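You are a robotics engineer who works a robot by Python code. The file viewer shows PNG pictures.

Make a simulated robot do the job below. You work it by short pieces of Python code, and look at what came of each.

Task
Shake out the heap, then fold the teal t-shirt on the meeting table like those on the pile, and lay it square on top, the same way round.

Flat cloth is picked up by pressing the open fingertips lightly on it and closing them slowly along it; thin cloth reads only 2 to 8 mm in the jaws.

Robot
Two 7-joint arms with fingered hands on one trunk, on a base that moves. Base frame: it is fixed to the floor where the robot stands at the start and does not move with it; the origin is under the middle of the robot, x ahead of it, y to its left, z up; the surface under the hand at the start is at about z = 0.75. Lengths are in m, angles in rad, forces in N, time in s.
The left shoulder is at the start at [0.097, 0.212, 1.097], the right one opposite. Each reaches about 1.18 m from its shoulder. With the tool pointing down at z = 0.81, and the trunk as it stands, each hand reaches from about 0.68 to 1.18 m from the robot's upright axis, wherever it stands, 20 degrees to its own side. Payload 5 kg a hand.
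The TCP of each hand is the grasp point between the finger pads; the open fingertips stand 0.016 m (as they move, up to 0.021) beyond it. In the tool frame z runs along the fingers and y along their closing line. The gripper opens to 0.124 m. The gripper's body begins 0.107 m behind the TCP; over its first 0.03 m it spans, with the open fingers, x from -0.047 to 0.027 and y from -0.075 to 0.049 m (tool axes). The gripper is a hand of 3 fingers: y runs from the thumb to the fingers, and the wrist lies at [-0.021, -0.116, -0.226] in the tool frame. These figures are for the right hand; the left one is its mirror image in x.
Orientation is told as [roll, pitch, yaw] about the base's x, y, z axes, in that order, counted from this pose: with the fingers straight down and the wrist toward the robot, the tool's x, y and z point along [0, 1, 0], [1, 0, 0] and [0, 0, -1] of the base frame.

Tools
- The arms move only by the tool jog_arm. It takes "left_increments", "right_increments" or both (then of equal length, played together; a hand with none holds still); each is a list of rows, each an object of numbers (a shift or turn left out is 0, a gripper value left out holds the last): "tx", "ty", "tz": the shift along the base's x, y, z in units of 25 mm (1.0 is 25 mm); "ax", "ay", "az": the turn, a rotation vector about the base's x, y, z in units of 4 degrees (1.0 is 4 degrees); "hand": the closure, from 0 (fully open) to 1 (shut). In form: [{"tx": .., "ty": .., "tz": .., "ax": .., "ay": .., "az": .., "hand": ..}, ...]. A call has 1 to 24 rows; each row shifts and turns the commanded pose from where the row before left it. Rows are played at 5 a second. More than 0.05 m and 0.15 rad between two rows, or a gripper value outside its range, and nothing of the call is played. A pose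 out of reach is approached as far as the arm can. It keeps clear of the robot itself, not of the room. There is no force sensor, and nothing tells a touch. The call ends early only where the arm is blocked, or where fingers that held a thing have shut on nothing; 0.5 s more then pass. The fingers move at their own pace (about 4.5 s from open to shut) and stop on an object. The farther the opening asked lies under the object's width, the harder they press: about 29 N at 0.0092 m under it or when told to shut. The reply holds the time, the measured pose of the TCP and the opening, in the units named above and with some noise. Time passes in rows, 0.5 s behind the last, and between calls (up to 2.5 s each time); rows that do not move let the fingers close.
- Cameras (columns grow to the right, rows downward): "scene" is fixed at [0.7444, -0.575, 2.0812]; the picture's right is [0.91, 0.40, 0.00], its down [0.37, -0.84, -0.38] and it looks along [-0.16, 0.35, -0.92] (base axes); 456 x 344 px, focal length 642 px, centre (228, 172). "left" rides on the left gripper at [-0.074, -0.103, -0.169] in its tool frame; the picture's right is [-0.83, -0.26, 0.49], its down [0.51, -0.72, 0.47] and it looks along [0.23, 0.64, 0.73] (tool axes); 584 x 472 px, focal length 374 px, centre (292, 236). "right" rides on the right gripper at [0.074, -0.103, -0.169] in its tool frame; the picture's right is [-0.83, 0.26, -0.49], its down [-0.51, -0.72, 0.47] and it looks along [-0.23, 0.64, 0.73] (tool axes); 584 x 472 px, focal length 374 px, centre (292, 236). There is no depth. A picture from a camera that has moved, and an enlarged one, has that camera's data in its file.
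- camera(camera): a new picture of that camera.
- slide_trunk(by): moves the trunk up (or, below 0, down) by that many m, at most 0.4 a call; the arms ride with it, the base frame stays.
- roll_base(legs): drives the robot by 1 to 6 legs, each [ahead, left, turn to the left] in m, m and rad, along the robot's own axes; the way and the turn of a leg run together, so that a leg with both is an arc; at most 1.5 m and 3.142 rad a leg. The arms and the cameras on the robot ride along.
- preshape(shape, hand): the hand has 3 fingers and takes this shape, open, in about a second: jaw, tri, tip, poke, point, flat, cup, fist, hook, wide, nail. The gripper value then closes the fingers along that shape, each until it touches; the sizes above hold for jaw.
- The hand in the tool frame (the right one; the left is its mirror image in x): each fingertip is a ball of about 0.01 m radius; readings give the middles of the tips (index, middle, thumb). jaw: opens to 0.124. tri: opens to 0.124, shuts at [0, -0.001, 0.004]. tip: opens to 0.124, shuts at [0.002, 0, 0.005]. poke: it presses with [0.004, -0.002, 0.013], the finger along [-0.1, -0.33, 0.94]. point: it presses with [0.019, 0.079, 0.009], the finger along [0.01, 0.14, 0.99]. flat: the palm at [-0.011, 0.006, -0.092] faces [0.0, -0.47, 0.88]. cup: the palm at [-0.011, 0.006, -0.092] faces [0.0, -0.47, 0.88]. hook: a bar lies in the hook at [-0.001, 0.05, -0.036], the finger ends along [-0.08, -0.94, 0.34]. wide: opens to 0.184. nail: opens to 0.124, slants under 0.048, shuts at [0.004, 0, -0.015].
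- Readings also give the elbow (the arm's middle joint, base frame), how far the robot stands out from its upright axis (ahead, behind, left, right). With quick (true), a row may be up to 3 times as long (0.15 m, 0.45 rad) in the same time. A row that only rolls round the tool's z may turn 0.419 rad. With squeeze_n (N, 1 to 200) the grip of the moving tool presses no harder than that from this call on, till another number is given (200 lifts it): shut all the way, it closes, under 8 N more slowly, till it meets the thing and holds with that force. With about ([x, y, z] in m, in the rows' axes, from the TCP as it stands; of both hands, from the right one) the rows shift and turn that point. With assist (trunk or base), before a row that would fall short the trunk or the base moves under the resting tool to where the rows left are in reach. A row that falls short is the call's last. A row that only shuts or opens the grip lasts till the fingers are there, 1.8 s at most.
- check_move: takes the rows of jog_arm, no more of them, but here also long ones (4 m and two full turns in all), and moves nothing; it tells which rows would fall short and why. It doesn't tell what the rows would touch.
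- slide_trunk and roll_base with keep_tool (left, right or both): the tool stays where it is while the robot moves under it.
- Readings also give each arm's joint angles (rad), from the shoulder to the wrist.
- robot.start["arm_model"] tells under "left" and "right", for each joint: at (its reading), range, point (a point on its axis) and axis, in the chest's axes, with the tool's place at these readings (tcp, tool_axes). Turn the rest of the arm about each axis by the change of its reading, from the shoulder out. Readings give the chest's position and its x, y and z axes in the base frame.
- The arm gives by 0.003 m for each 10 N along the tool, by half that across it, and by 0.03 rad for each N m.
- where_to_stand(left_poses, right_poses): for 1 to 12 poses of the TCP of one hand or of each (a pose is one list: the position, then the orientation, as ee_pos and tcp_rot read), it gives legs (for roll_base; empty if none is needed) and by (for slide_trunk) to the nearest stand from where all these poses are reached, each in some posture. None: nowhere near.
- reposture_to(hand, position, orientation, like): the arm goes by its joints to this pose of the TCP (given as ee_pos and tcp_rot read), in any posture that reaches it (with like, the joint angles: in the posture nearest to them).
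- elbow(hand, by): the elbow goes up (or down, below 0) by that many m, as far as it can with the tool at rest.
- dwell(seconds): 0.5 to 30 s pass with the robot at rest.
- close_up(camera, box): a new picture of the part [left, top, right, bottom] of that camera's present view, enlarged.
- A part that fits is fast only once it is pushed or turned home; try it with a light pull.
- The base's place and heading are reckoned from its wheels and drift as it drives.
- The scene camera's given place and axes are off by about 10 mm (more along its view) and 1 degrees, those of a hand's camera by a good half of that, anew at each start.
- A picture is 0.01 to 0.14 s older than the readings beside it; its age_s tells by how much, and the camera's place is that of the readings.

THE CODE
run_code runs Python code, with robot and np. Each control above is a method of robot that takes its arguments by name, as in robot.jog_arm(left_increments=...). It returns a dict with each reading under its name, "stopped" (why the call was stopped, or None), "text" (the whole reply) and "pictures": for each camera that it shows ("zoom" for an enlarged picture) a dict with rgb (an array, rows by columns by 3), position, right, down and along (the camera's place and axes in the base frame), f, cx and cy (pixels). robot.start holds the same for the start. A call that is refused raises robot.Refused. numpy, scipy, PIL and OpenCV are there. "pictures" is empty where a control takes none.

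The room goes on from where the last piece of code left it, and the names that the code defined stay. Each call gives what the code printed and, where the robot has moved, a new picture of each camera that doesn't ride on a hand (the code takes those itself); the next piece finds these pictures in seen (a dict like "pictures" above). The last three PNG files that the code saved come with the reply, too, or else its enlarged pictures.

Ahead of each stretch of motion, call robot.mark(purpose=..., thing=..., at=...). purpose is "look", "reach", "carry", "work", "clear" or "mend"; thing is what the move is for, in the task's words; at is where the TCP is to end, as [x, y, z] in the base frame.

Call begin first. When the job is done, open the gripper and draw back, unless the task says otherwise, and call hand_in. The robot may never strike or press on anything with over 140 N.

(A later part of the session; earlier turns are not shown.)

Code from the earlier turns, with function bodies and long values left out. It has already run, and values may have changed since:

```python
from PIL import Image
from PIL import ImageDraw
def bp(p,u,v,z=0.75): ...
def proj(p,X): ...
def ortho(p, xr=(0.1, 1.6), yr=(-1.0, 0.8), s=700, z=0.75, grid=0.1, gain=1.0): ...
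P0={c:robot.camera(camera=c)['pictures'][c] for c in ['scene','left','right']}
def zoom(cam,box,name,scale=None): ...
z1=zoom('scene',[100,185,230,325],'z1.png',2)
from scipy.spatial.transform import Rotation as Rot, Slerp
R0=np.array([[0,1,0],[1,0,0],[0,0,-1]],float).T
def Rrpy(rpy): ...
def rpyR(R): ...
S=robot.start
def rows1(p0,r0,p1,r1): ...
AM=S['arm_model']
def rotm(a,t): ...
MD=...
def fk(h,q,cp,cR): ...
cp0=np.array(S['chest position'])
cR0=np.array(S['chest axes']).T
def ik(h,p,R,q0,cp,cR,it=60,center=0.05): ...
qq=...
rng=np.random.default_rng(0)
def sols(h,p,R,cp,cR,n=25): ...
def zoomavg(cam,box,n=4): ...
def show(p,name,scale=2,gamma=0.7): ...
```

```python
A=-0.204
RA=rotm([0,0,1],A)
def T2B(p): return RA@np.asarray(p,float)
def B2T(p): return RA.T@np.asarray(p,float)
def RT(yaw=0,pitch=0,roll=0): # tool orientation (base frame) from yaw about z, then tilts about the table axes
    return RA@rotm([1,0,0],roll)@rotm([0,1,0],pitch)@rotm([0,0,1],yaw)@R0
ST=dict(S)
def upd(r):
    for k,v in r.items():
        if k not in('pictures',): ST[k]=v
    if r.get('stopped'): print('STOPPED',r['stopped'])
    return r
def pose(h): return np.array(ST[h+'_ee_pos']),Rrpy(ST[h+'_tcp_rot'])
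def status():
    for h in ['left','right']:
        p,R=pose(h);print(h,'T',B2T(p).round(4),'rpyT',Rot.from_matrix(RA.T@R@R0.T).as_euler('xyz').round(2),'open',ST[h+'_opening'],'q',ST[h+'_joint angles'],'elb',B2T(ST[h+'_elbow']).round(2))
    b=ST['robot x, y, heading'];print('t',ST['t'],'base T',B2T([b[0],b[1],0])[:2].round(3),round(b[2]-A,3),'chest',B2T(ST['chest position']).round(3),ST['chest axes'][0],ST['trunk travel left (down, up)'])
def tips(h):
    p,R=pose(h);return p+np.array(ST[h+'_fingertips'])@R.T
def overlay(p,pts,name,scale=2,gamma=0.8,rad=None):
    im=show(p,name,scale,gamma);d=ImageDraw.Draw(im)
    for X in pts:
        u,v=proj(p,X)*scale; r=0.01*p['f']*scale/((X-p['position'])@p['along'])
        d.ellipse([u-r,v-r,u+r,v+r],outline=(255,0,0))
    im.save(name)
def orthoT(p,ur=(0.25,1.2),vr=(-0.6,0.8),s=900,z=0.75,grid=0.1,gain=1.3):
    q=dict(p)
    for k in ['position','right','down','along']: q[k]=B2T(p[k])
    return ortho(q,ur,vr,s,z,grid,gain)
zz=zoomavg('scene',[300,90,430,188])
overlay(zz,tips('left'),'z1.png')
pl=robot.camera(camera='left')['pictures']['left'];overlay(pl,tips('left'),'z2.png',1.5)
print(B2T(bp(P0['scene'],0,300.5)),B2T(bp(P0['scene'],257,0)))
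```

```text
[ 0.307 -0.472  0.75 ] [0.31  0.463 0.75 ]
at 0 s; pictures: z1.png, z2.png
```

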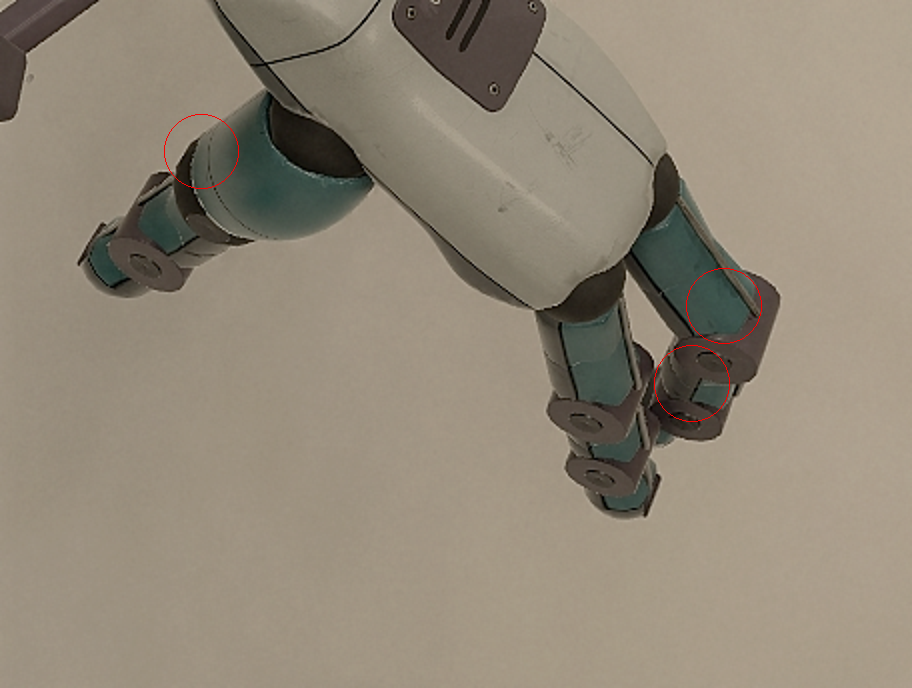

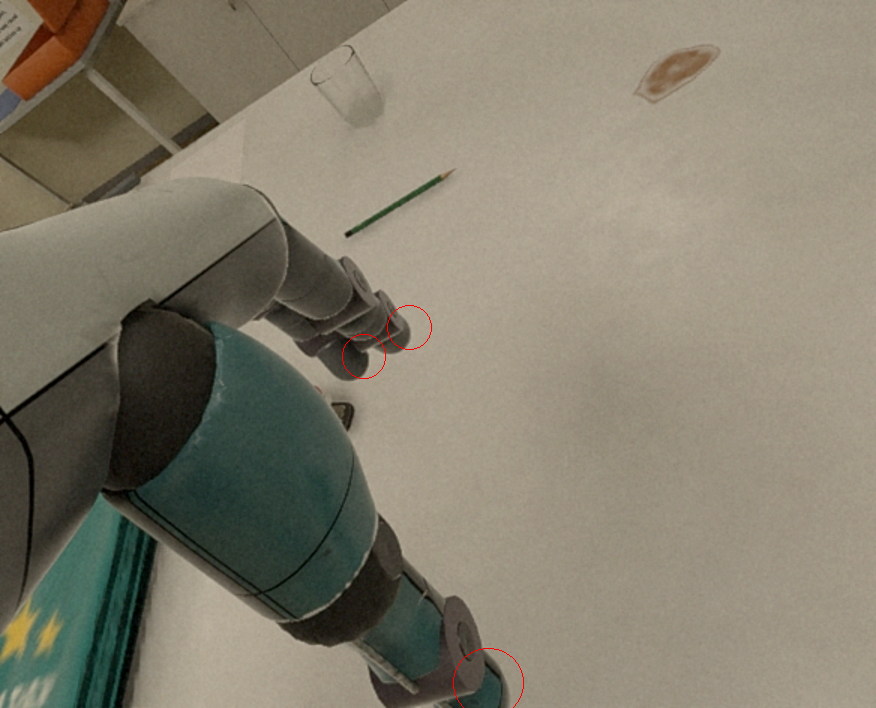

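```python
CAL0=[(zz,tips('left')[2],(117/2,262/2)),(zz,tips('left')[0],(620/2,482/2))]
from scipy.interpolate import PchipInterpolator
def plan(tracks,v=0.045,w=0.13,minrows=1,ease=True):
    # tracks: {hand:[(posT or None,R or None,closure or None),...]}, equal length; smooth path through waypoints
    W={}
    for h,t in tracks.items():
        p,R=pose(h);P=[p];Rs=[R];C=[HC[h]]
        for wp in t:
            P.append(P[-1] if wp[0] is None else T2B(wp[0]));Rs.append(Rs[-1] if wp[1] is None else wp[1]);C.append(C[-1] if len(wp)<3 or wp[2] is None else wp[2])
        W[h]=(np.array(P),Rot.from_matrix(np.array(Rs)),np.array(C,float))
    d=np.max([np.maximum(np.linalg.norm(np.diff(P,axis=0),axis=1)/v,(Rs[1:]*Rs[:-1].inv()).magnitude()/w) for P,Rs,C in W.values()],0)+1e-3
    s=np.r_[0,np.cumsum(d)]
    n=max(minrows,int(np.ceil(s[-1])))
    while True:
        wt=np.ones(n)
        if ease and n>=5: wt[0]=wt[-1]=0.5
        ss=np.clip(np.r_[0,np.cumsum(wt)]/wt.sum()*s[-1],0,s[-1])
        out={};ok=True
        for h,(P,Rs,C) in W.items():
            pp=PchipInterpolator(s,P)(ss) if len(s)>2 else P[0]+(P[1]-P[0])*(ss/s[-1])[:,None]
            rr=Slerp(s,Rs)(ss);cc=np.interp(ss,s,C)
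            dp=np.diff(pp,axis=0);dr=(rr[1:]*rr[:-1].inv()).as_rotvec()
            if np.linalg.norm(dp,axis=1).max()>v*1.08 or np.linalg.norm(dr,axis=1).max()>w*1.1: ok=False
            rows=[]
            for i in range(n):
                a=dp[i]/0.025;b=dr[i]/np.radians(4)
                r=dict(tx=float(a[0]),ty=float(a[1]),tz=float(a[2]),ax=float(b[0]),ay=float(b[1]),az=float(b[2]))
                if abs(cc[i+1]-cc[i])>1e-9: r['hand']=float(np.clip(cc[i+1],0,1))
                rows.append(r)
            out[h]=rows
        if ok: return out
        n+=1
HC={'left':0.,'right':0.}
def play(out,**kw):
    n=len(next(iter(out.values())));k=int(np.ceil(n/24));m=int(np.ceil(n/k))
    for i in range(0,n,m):
        r=upd(robot.jog_arm(**{h+'_increments':rows[i:i+m] for h,rows in out.items()},**kw))
        for h,rows in out.items():
            for x in rows[i:i+m]:
                if 'hand' in x: HC[h]=x['hand']
        if r.get('stopped'): print(r['text'][:600]);return r
        if 'short' in r['text']: print(r['text'][:600]);return r
    return r
def check(out):
    n=len(next(iter(out.values())));k=int(np.ceil(n/24));o={}
    for h,rows in out.items():
        rr=[]
        for i in range(0,n,k):
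            g=rows[i:i+k];x={a:sum(r[a] for r in g) for a in ['tx','ty','tz']}
            Q=Rot.identity()
            for r in g: Q=Rot.from_rotvec(np.array([r['ax'],r['ay'],r['az']])*np.radians(4))*Q
            b=Q.as_rotvec()/np.radians(4);x.update(ax=float(b[0]),ay=float(b[1]),az=float(b[2]));rr.append(x)
        o[h+'_increments']=rr
    t=robot.check_move(**o)['text']
    t='\n'.join(l for l in t.split('\n') if 'fingertips at' not in l)
    return 'short' not in t,t
def go(L=None,R=None,v=0.045,w=0.13,minrows=1,dry=False,force=False,**kw):
    tr={h:t for h,t in [('left',L),('right',R)] if t is not None}
    out=plan(tr,v,w,minrows);ok,t=check(out)
    if dry or (not ok and not force):
        print('rows',len(next(iter(out.values()))),t)
        if not dry: raise RuntimeError('not played')
        return ok
    return play(out,**kw)
def mark(purpose,thing,atT): robot.mark(purpose=purpose,thing=thing,at=[float(x) for x in T2B(atT)])
mark('reach','teal t-shirt heap',[0.37,-0.53,1.02])
r=upd(robot.roll_base(legs=[[-0.15,0.07,-0.197]]))
status()
```

```text
left T [0.605 0.076 1.005] rpyT [-0.    0.   -0.01] open 0.1237 q [2.119, 0.574, -1.189, 1.92, 1.004, -1.707, 1.187] elb [0.36 0.5  1.08]
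right T [ 0.356 -0.543  1.018] rpyT [0. 0. 0.] open 0.1237 q [0.942, 2.461, -0.716, 2.091, -0.634, 0.415, 2.808] elb [-0.15 -0.48  1.44]
t 2.1 base T [-0.157  0.053] 0.0 chest [-0.074  0.053  1.109] [0.7954, -0.1658, -0.583] [-0.286, 0.277]
at 2 s; pictures: scene
```

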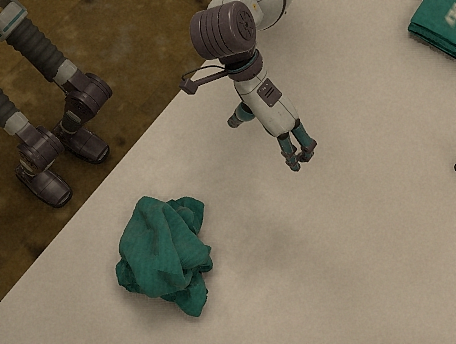

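```python
CAMT={}
for h in ['left','right']:
    p,R=np.array(S[h+'_ee_pos']),Rrpy(S[h+'_tcp_rot']);c=P0[h]
    CAMT[h]=dict(position=R.T@(c['position']-p),right=R.T@c['right'],down=R.T@c['down'],along=R.T@c['along'])
def camat(h,pT,R):
    c=CAMT[h];return dict(position=T2B(pT)+R@c['position'],right=R@c['right'],down=R@c['down'],along=R@c['along'],f=374.2,cx=292.,cy=236.)
pile=np.array([T2B([u,v,0.8]) for u,v in [(0.65,0.55),(0.98,0.55),(0.98,0.85),(0.65,0.85)]])
for pT,yaw,pit in [([0.62,0.72,1.1],0.3,0.1),([0.6,0.65,1.15],0.6,0.2),([0.62,0.75,1.15],0.3,0.25),([0.6,0.8,1.15],0.2,0.2),([0.62,0.8,1.15],0.4,0.3)]:
    print(pT,yaw,pit,proj(camat('left',pT,RT(yaw,pit)),pile).round().tolist(),go(L=[(pT,RT(yaw,pit))],dry=True))
zz=zoomavg('scene',[210,90,340,188]);overlay(zz,tips('left'),'z1.png')
```

```text
rows 15 every row is in reach
[0.62, 0.72, 1.1] 0.3 0.1 [[573.0, 319.0], [480.0, 94.0], [298.0, 166.0], [312.0, 359.0]] True
rows 14 every row is in reach
[0.6, 0.65, 1.15] 0.6 0.2 [[523.0, 316.0], [523.0, 77.0], [332.0, 117.0], [306.0, 296.0]] True
rows 16 every row is in reach
[0.62, 0.75, 1.15] 0.3 0.25 [[582.0, 278.0], [492.0, 58.0], [309.0, 136.0], [340.0, 323.0]] True
rows 17 every row is in reach
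[0.6, 0.8, 1.15] 0.2 0.2 [[610.0, 250.0], [491.0, 55.0], [316.0, 142.0], [365.0, 321.0]] True
rows 17 every row is in reach
[0.62, 0.8, 1.15] 0.4 0.3 [[656.0, 270.0], [573.0, 17.0], [353.0, 100.0], [378.0, 300.0]] True
at 2 s; pictures: scene, z1.png
```

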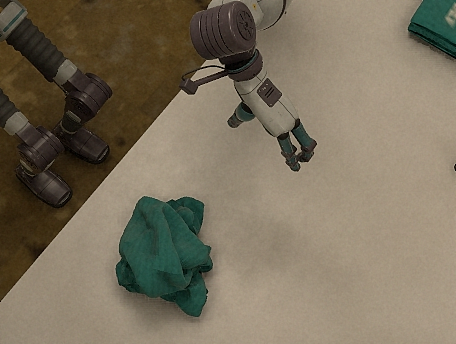

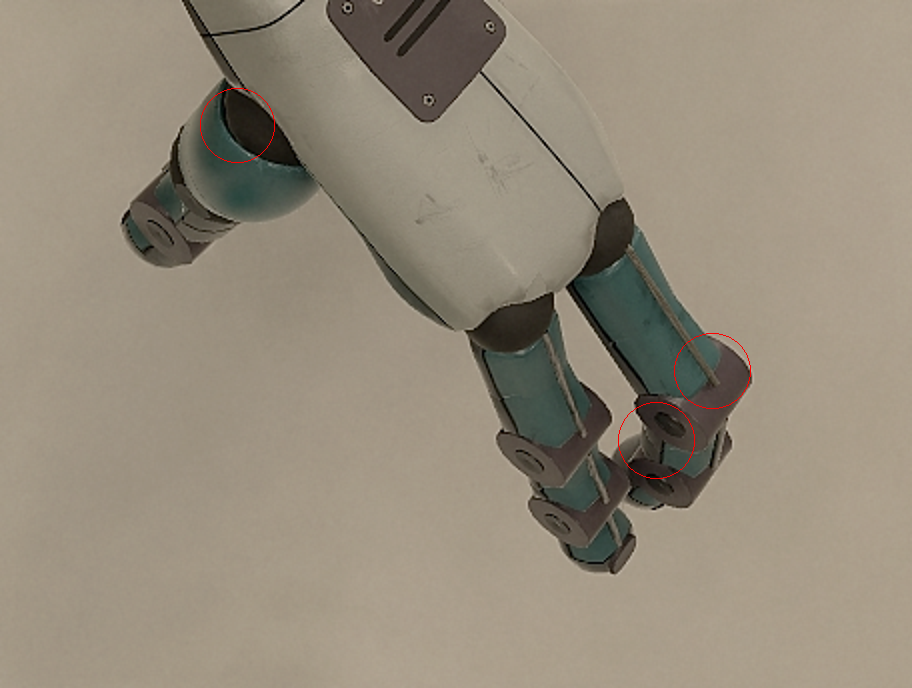

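```python
CAL=[(zz,tips('left')[2],(158/2,231/2)),(zz,tips('left')[0],(596/2,538/2))]
mark('look','pile of folded t-shirts',[0.6,0.68,1.14])
go(L=[([0.6,0.68,1.14],RT(0.5,0.15))])
status()
def snap(cam,n=3):
    ps=[robot.camera(camera=cam)['pictures'][cam] for i in range(n)]
    p=dict(ps[-1]);p['rgb']=np.mean([q['rgb'] for q in ps],0).astype(np.uint8);return p
PL1=snap('left');show(PL1,'z1.png',2,0.8)
orthoT(PL1,(0.5,1.2),(0.3,1.1),1200,z=0.79,grid=0.05).save('z2.png')
```

```text
left T [0.598 0.68  1.14 ] rpyT [0.06 0.13 0.51] open 0.1237 q [2.26, 1.164, -1.021, 1.408, 1.103, -1.798, 0.546] elb [0.16 0.69 1.13]
right T [ 0.355 -0.543  1.018] rpyT [ 0. -0.  0.] open 0.1237 q [0.942, 2.461, -0.716, 2.091, -0.634, 0.417, 2.808] elb [-0.15 -0.48  1.44]
t 5.3 base T [-0.157  0.053] 0.0 chest [-0.075  0.053  1.109] [0.7958, -0.166, -0.5824] [-0.286, 0.277]
at 5 s; pictures: scene, z1.png, z2.png
```

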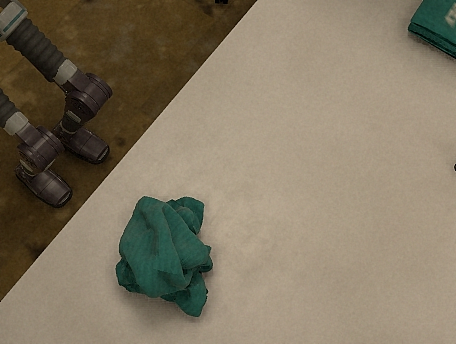

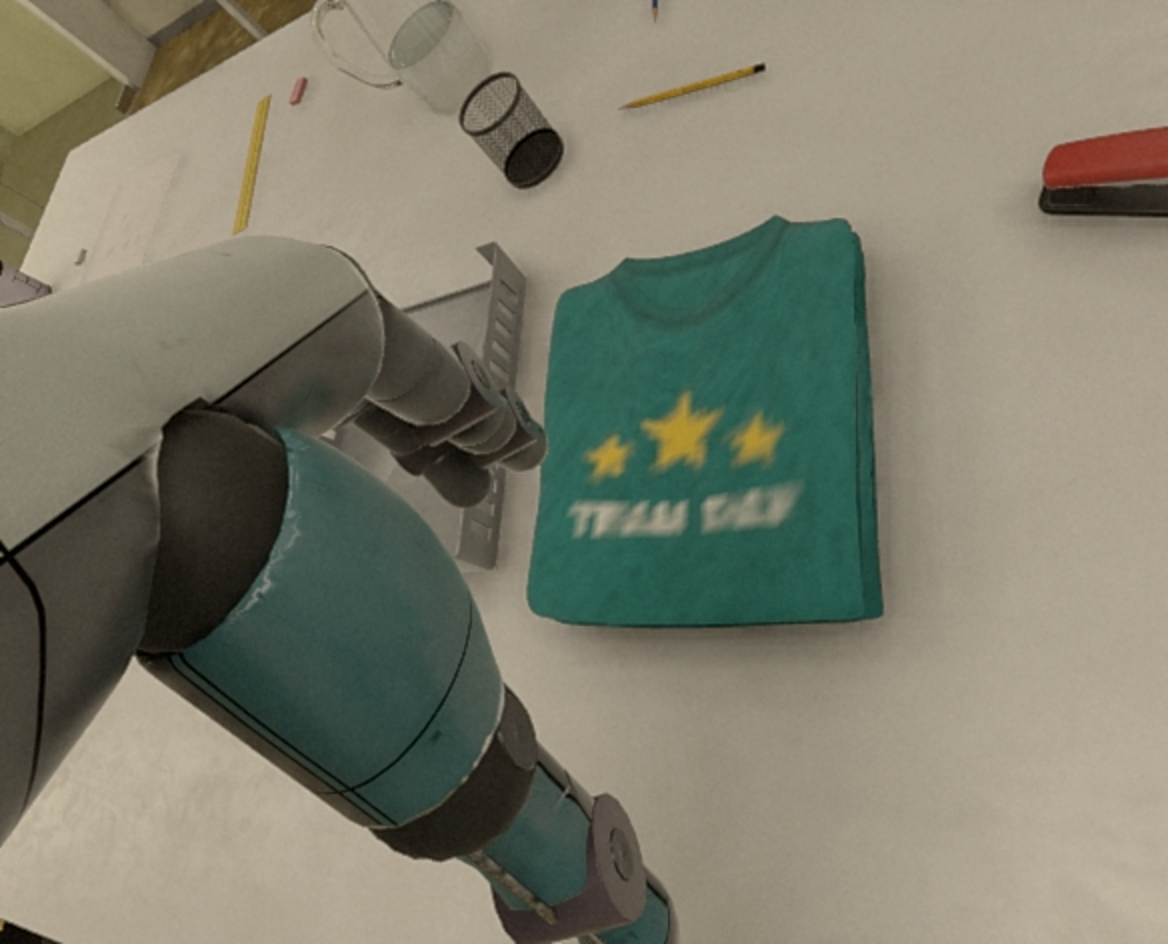

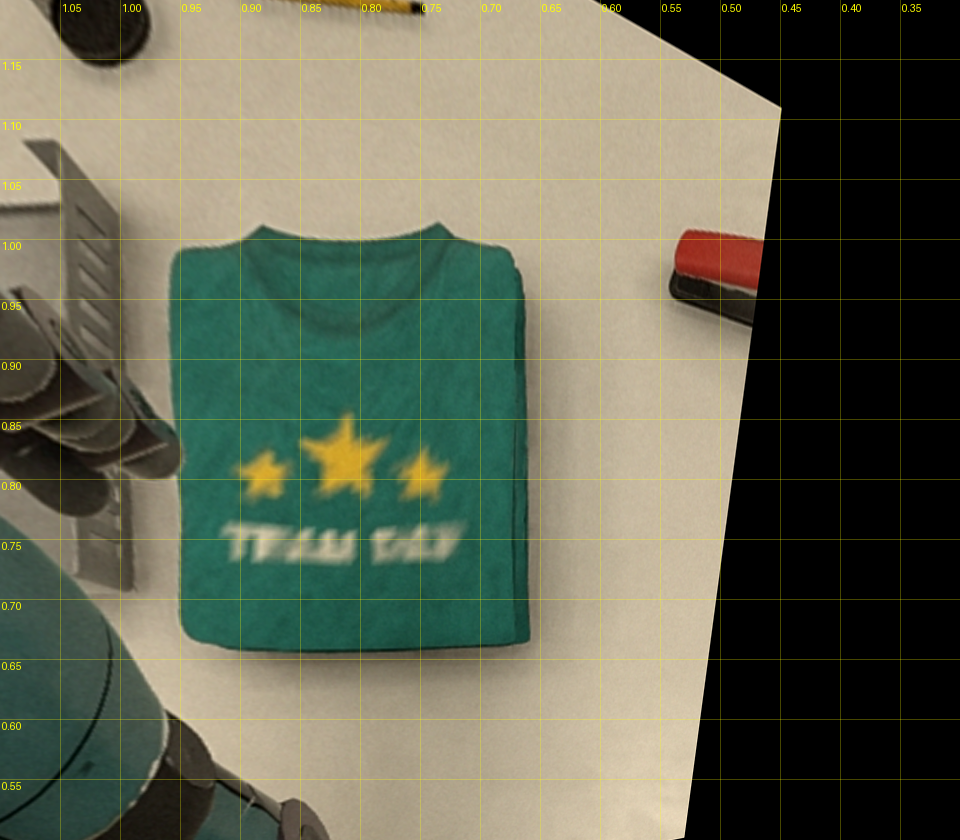

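```python
show(zoomavg('left',[350,90,480,200]),'z1.png',1.5)
show(zoomavg('left',[340,220,480,330]),'z2.png',1.5)
def tri(obs):
    M=np.zeros((3,3));b=np.zeros(3);L=[]
    for p,(u,v) in obs:
        d=p['along']+p['right']*(u-p['cx'])/p['f']+p['down']*(v-p['cy'])/p['f'];d/=np.linalg.norm(d)
        N=np.eye(3)-np.outer(d,d);M+=N;b+=N@p['position'];L.append((N,p['position']))
    X=np.linalg.solve(M,b);return B2T(X),[round(float(np.linalg.norm(N@(X-o))),4) for N,o in L]
print(tri([(P0['left'],(64/2,847/2)),(PL1,(756/2,441/2))]))
print(tri([(P0['left'],(22/2,843/2)),(PL1,(682/2,433/2))]))
show(zoomavg('scene',[400,0,456,60]),'z3.png',2,0.6)
```

```text
(array([0.793, 0.741, 0.809]), [0.001, 0.001])
(array([0.807, 0.802, 0.809]), [0.0019, 0.0019])
at 5 s; pictures: z1.png, z2.png, z3.png
```

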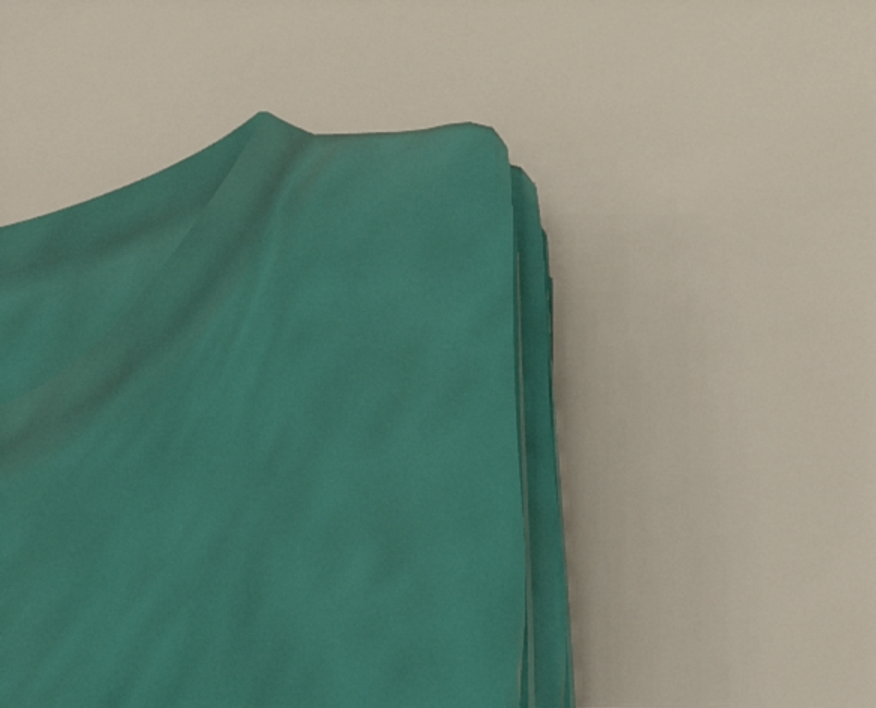

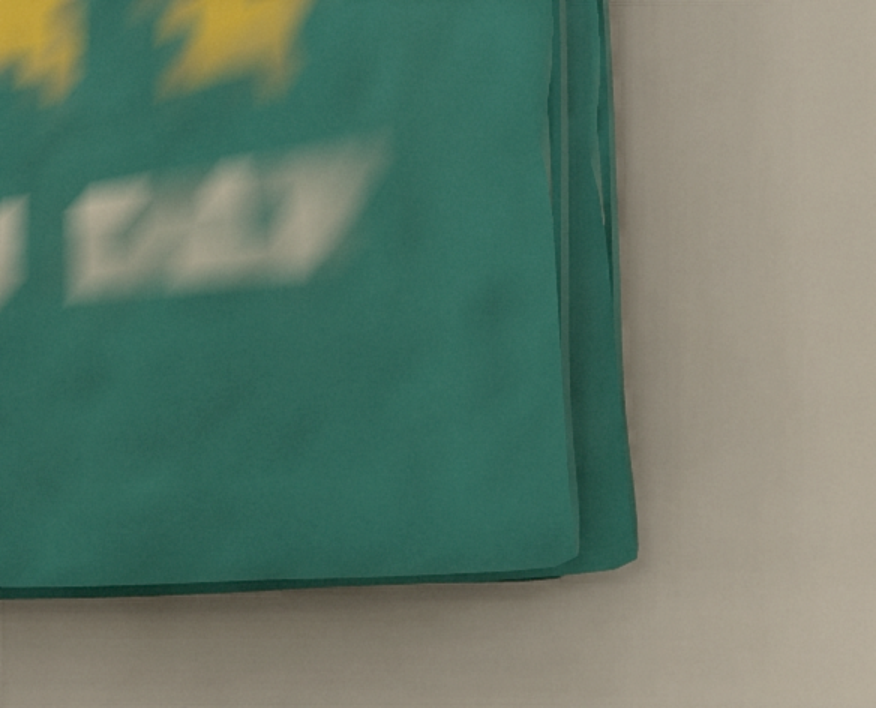

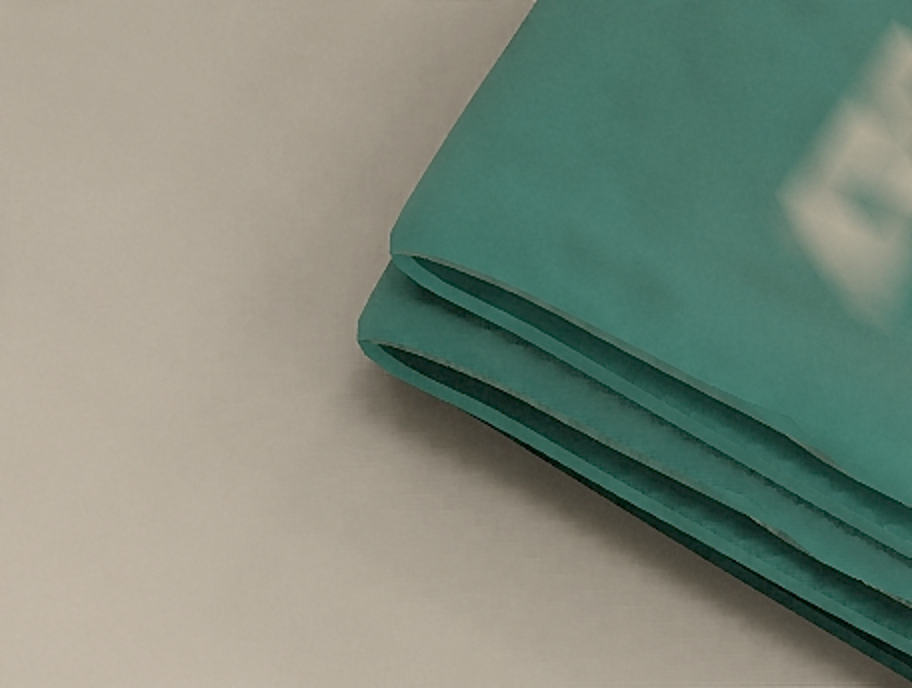

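```python
from scipy.optimize import least_squares
SC=dict(pos=np.zeros(3),rot=np.zeros(3))
def fix(p,x=None):
    if x is None: x=np.r_[SC['pos'],SC['rot']]
    Q=Rot.from_rotvec(x[3:]).as_matrix();q=dict(p);q['position']=p['position']+x[:3]
    for k in ['right','down','along']: q[k]=Q@p[k]
    return q
def calib(obs):
    def res(x):
        r=[(proj(fix(p,x),X)-np.array(uv))/p['f']*1.2/0.003 for p,X,uv in obs]
        return np.r_[np.concatenate(r),x[:3]/0.012,x[3:]/0.018]
    s=least_squares(res,np.zeros(6));SC['pos']=s.x[:3];SC['rot']=s.x[3:];print(s.x,(s.fun[:-6]*3).round(1))
zc=zoomavg('scene',[400,0,456,60],1)
cornerB=bp(PL1,863/2,612/2,0.803);print(B2T(cornerB))
CAL.append((zc,cornerB,(392/2,252/2)))
calib(CAL+CAL0)
ps=fix(snap('scene'));orthoT(ps).save('z1.png')
orthoT(fix(zoomavg('scene',[100,185,230,325])),(0.3,0.75),(-0.4,0.05),1800,z=0.79,grid=0.05).save('z2.png')
orthoT(PL1,(0.6,1.05),(0.6,1.05),1800,z=0.808,grid=0.05).save('z3.png')
```

```text
[0.666 0.669 0.803]
[-0.001 -0.017  0.001  0.04  -0.005 -0.009] [ 2.4  1.1 -3.3  1.8  2.4 -5.   1.9 -0.2 -3.1  1.9]
at 5 s; pictures: z1.png, z2.png, z3.png
```

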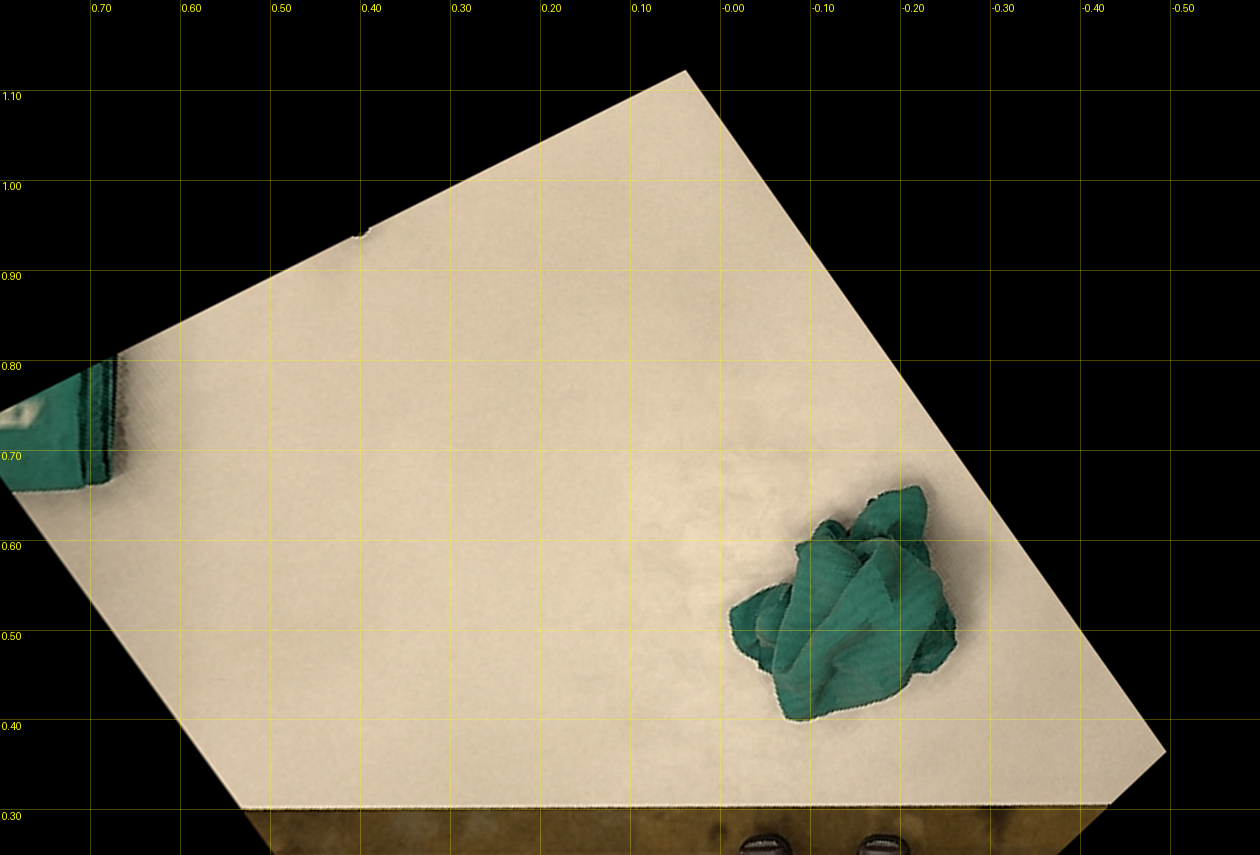

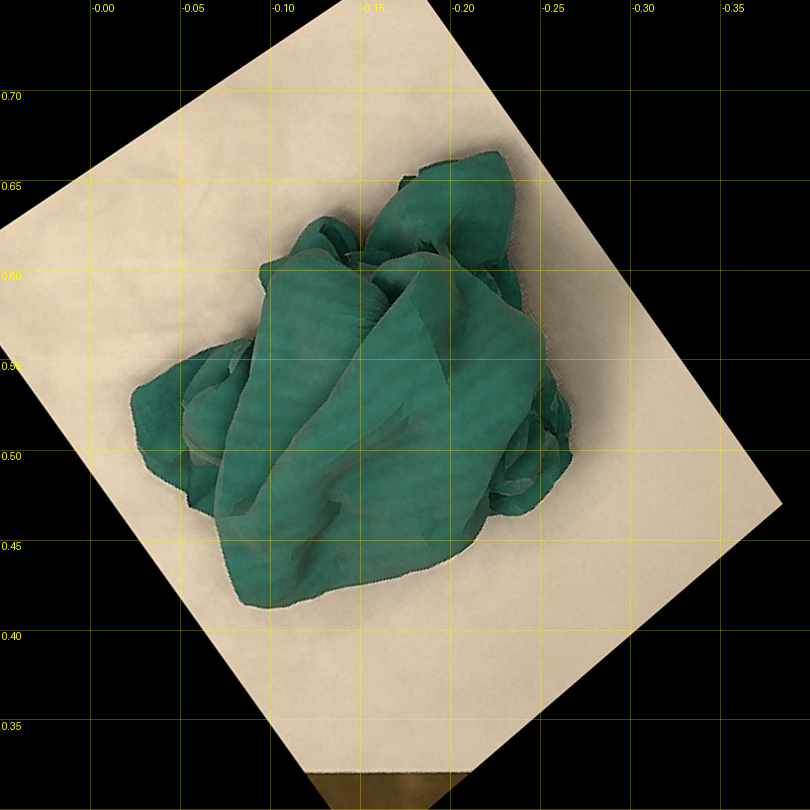

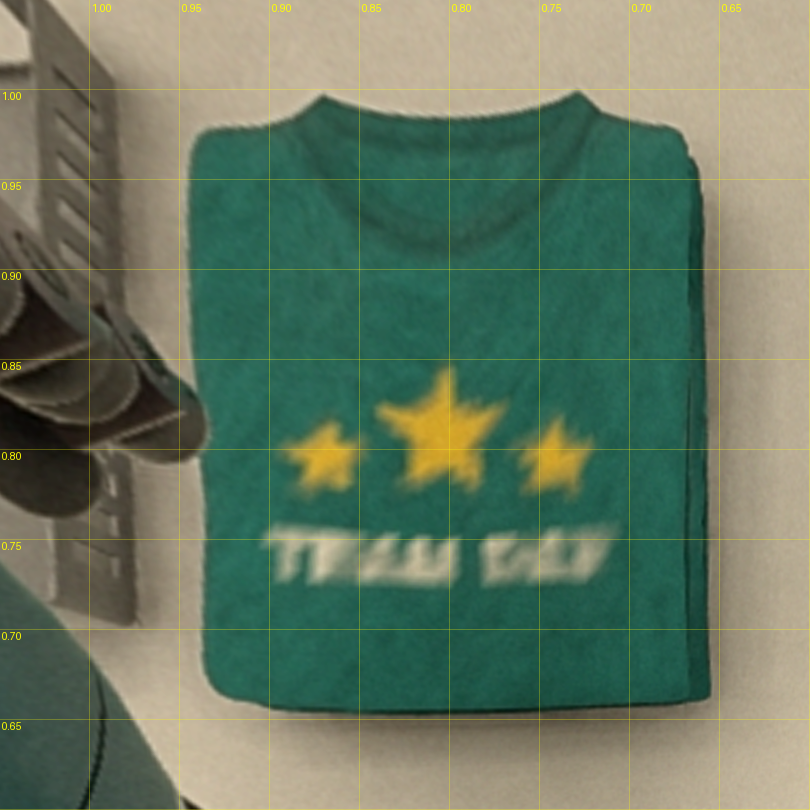

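```python
def chest(): return np.array(ST['chest position']),np.array(ST['chest axes']).T
QG=[1.9,0.9,-1.3,1.9,1.1,-1.3,0.5]
def ikT(h,pT,R,q0=None,dz=0,dp=0):
    cp,cR=chest();cR=cR@rotm([0,1,0],dp);cp=cp+np.array([0,0,dz])
    q,err,mg,pts=ik(h,T2B(pT),R,QG if q0 is None else q0,cp,cR);return q.round(2),round(err,4),round(mg,2),B2T(pts[3]).round(2)
for pT,R in [([0.42,-0.27,0.98],RT(0.5)),([0.42,-0.27,0.98],RT(0.8)),([0.52,-0.15,0.78],RT(0.8)),([0.52,-0.05,0.77],RT(0.8)),([0.6,0.0,1.4],RT(0.8,-0.3)),([0.6,0.0,1.55],RT(0.8,-0.6)),([0.6,0.0,1.7],RT(0.5,-1.0))]:
    print(pT,ikT('right',pT,R),ikT('right',pT,R,dz=0.15,dp=-0.3))
print(proj(camat('right',[0.42,-0.27,0.98],RT(0.5)),[T2B([u,v,0.78]) for u,v in [(0.41,-0.09),(0.52,-0.02),(0.66,-0.22),(0.5,-0.27)]]))
print(proj(camat('right',[0.42,-0.3,0.98],RT(0.8)),[T2B([u,v,0.78]) for u,v in [(0.41,-0.09),(0.52,-0.02),(0.66,-0.22),(0.5,-0.27)]]))
```

```text
[0.42, -0.27, 0.98] (array([ 1.84,  1.49, -0.92,  2.3 ,  1.55, -1.2 ,  0.34]), np.float64(0.0), np.float64(0.22), array([ 0.01, -0.63,  1.09])) (array([ 1.41,  1.53, -1.2 ,  2.33,  1.25, -0.89,  0.39]), np.float64(0.0), np.float64(0.18), array([-0.  , -0.63,  1.24]))
[0.42, -0.27, 0.98] (array([ 1.82,  1.47, -0.91,  2.22,  1.75, -1.18, -0.05]), np.float64(0.0), np.float64(0.3), array([ 0.02, -0.63,  1.09])) (array([ 1.41,  1.52, -1.19,  2.25,  1.54, -0.86, -0.09]), np.float64(0.0), np.float64(0.27), array([ 0.  , -0.63,  1.24]))
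[0.52, -0.15, 0.78] (array([ 1.66,  1.11, -1.15,  2.08,  1.27, -0.99,  0.13]), np.float64(0.0), np.float64(0.44), array([ 0.15, -0.57,  0.99])) (array([ 1.2 ,  1.06, -1.27,  1.96,  1.08, -0.76,  0.11]), np.float64(0.0), np.float64(0.56), array([ 0.15, -0.56,  1.09]))
[0.52, -0.05, 0.77] (array([ 1.69,  0.93, -1.21,  2.09,  1.1 , -1.06,  0.33]), np.float64(0.0), np.float64(0.42), array([ 0.22, -0.52,  0.96])) (array([ 1.21,  0.89, -1.3 ,  1.96,  0.89, -0.85,  0.32]), np.float64(0.0), np.float64(0.55), array([ 0.2 , -0.51,  1.05]))
[0.6, 0.0, 1.4] (array([ 2.55,  0.51, -0.94,  1.47,  1.45, -1.6 ,  0.14]), np.float64(0.0), np.float64(0.41), array([ 0.34, -0.37,  1.27])) (array([ 2.15,  0.7 , -1.14,  1.79,  1.45, -1.35,  0.28]), np.float64(0.0), np.float64(0.66), array([ 0.31, -0.44,  1.36]))
[0.6, 0.0, 1.55] (array([ 2.65,  0.38, -0.77,  1.32,  1.22, -1.6 , -0.04]), np.float64(0.0), np.float64(0.32), array([ 0.34, -0.31,  1.32])) (array([ 2.25,  0.64, -1.02,  1.72,  1.3 , -1.36,  0.18]), np.float64(0.0), np.float64(0.64), array([ 0.31, -0.42,  1.41]))
[0.6, 0.0, 1.7] (array([ 2.66,  0.22, -0.53,  1.3 ,  0.67, -1.48,  0.01]), np.float64(0.0), np.float64(0.31), array([ 0.35, -0.25,  1.34])) (array([ 2.27,  0.55, -0.89,  1.73,  0.83, -1.34,  0.39]), np.float64(0.0), np.float64(0.67), array([ 0.33, -0.38,  1.43]))
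[[ 77.206 234.878]
 [139.028 152.574]
 [311.143 239.065]
 [251.669 333.902]]
[[123.571 195.614]
 [197.371 145.425]
 [336.028 260.615]
 [252.339 327.417]]
at 5 s; pictures: none, as the robot has not moved
```

```python
pT,R=[0.43,-0.28,0.98],RT(0.6)
q=ikT('right',pT,R)[0]
mark('reach','teal t-shirt heap',pT)
r=upd(robot.reposture_to(hand='right',position=T2B(pT).tolist(),orientation=rpyR(R).tolist(),like=q.tolist()))
status()
PR1=snap('right');show(PR1,'z1.png',2,0.7)
show(zoomavg('right',[70,130,340,350]),'z2.png',2,0.6)
```

```text
left T [0.599 0.68  1.14 ] rpyT [0.07 0.13 0.51] open 0.1237 q [2.278, 1.168, -1.047, 1.41, 1.11, -1.791, 0.55] elb [0.16 0.69 1.13]
right T [ 0.43  -0.279  0.98 ] rpyT [-0.01  0.    0.6 ] open 0.1237 q [1.775, 1.478, -0.86, 2.243, 1.613, -1.19, 0.18] elb [ 0.01 -0.63  1.09]
t 9.5 base T [-0.157  0.054] 0.0 chest [-0.075  0.054  1.109] [0.7957, -0.1661, -0.5825] [-0.286, 0.277]
at 9 s; pictures: scene, z1.png, z2.png
```

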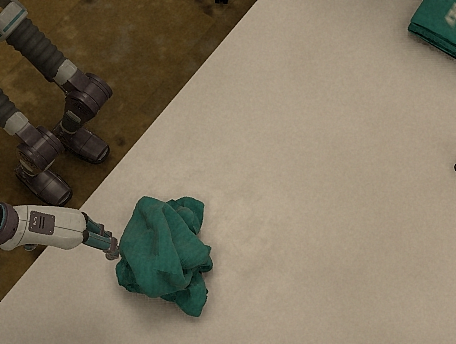

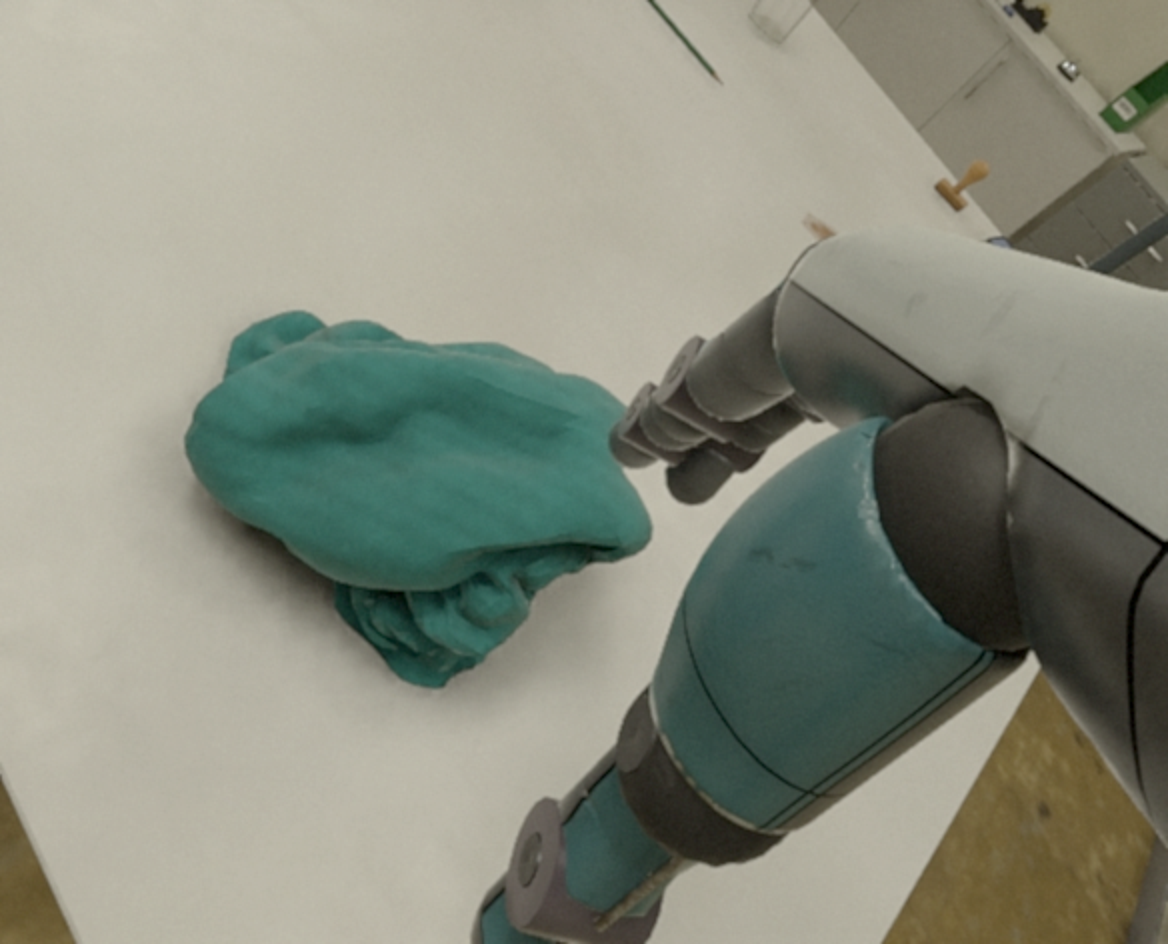

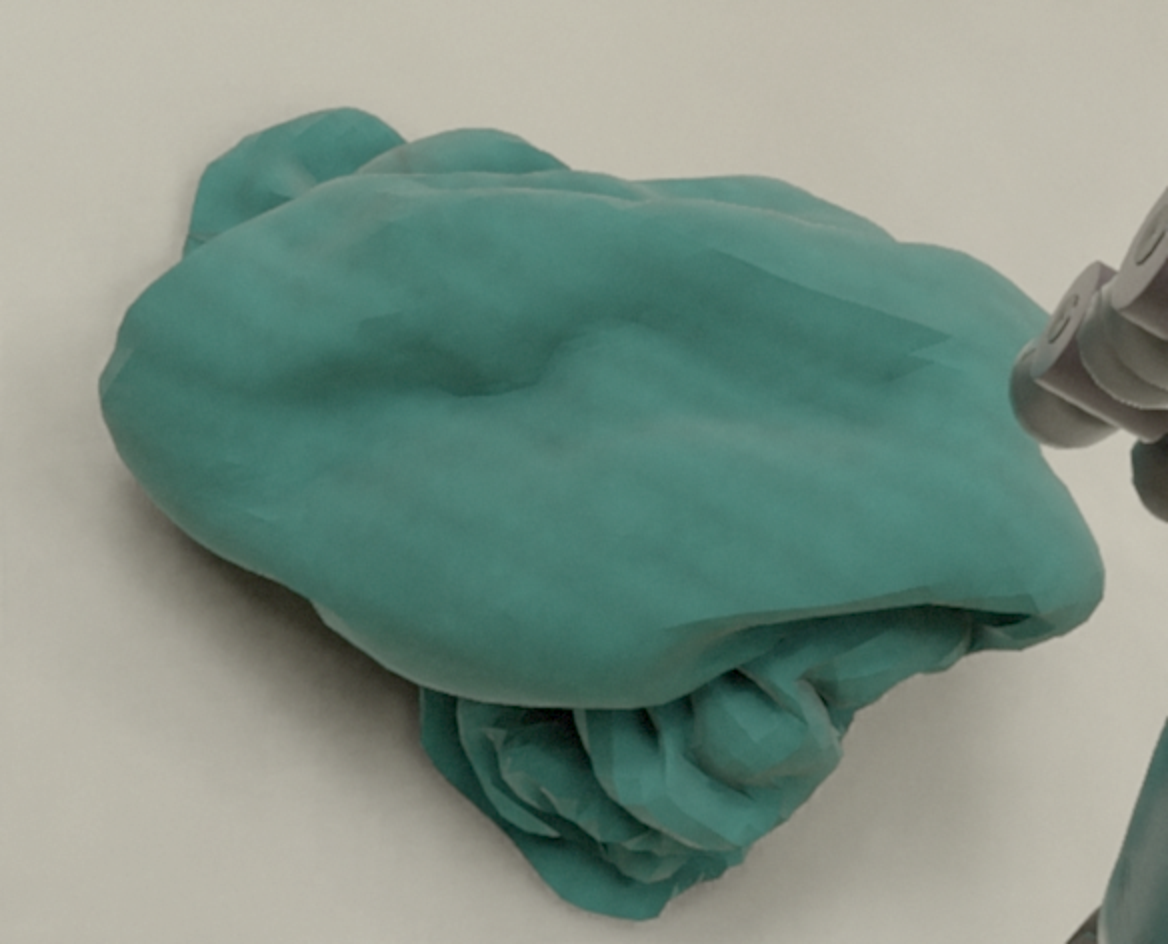

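```python
zz=zoomavg('scene',[70,215,146,272]);overlay(fix(zz),tips('right'),'z1.png')
show(zoomavg('right',[220,240,335,330]),'z2.png',1.6,0.6)
print(tri([(fix(z1),(400/2,550/2)),(PR1,(645/2,535/2))]))
print(tri([(fix(z1),(355/2,58/2)),(PR1,(190/2,435/2))]))
print(tri([(fix(z1),(385/2,213/2)),(PR1,(400/2,412/2))]))
print(tri([(fix(z1),(648/2,95/2)),(PR1,(305/2,313/2))]))
print(tri([(fix(z1),(232/2,492/2)),(PR1,(440/2,686/2))]))
```

```text
(array([ 0.581, -0.256,  0.855]), [0.0006, 0.0006])
(array([ 0.42 , -0.091,  0.792]), [0.0052, 0.0052])
(array([ 0.49 , -0.148,  0.855]), [0.002, 0.002])
(array([ 0.527, -0.018,  0.763]), [0.0023, 0.0023])
(array([ 0.486, -0.263,  0.753]), [0.0005, 0.0005])
at 9 s; pictures: z1.png, z2.png
```

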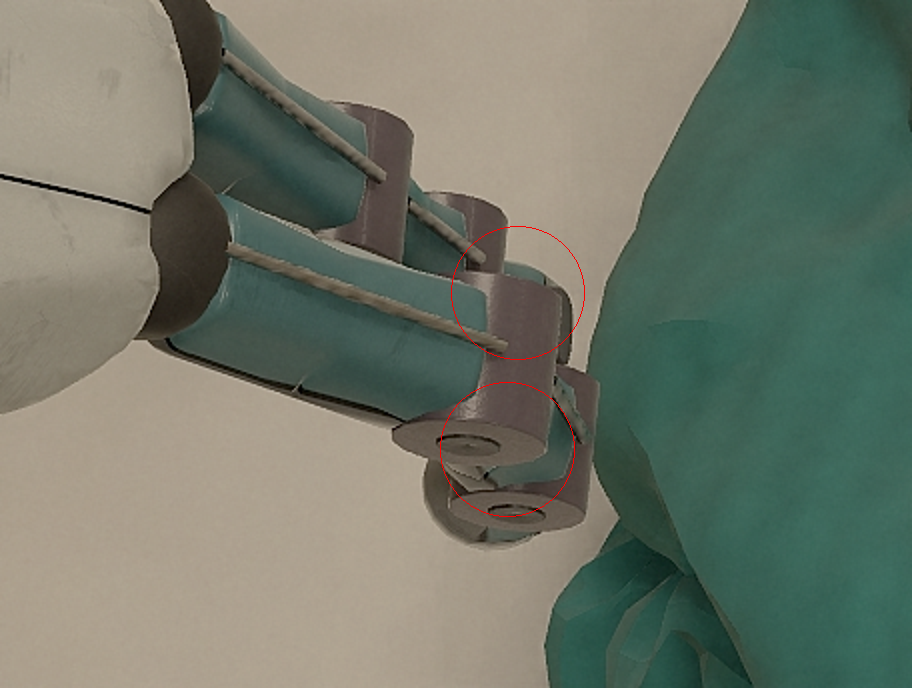

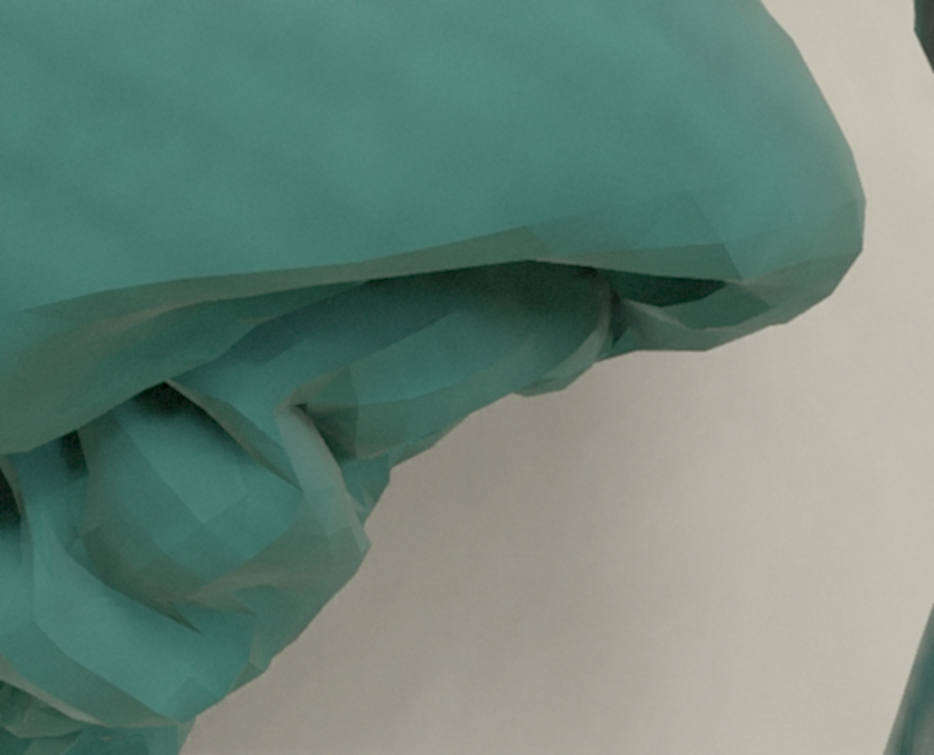

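```python
CAL.append((zz,tips('right')[1],(487/2,484/2)))
mark('reach','teal t-shirt heap',[0.56,-0.235,0.842])
go(R=[([0.545,-0.24,0.92],RT(1.15),0.25),([0.56,-0.235,0.842],RT(1.2),0.3)])
def grip(L=None,R=None,n=None,**kw):
    d=max(abs(c-HC[h]) for h,c in [('left',L),('right',R)] if c is not None)
    n=n or max(1,int(np.ceil(d*4.5/1.7)))
    out={h:[dict(hand=float(HC[h]+(c-HC[h])*(i+1)/n)) for i in range(n)] for h,c in [('left',L),('right',R)] if c is not None}
    return play(out,**kw)
show(snap('right'),'z1.png',1.5)
grip(R=1.0);status()
show(snap('right'),'z2.png',1.5)
```

```text
left T [0.599 0.68  1.14 ] rpyT [0.07 0.13 0.51] open 0.1237 q [2.278, 1.168, -1.047, 1.41, 1.11, -1.791, 0.55] elb [0.16 0.69 1.13]
right T [ 0.56  -0.236  0.842] rpyT [ 0.  -0.   1.2] open 0.023 q [1.663, 1.1, -0.949, 1.799, 1.745, -1.22, -0.628] elb [ 0.16 -0.57  0.99]
t 14.7 base T [-0.157  0.053] 0.0 chest [-0.075  0.054  1.109] [0.7958, -0.1661, -0.5824] [-0.286, 0.277]
at 15 s; pictures: scene, z1.png, z2.png
```

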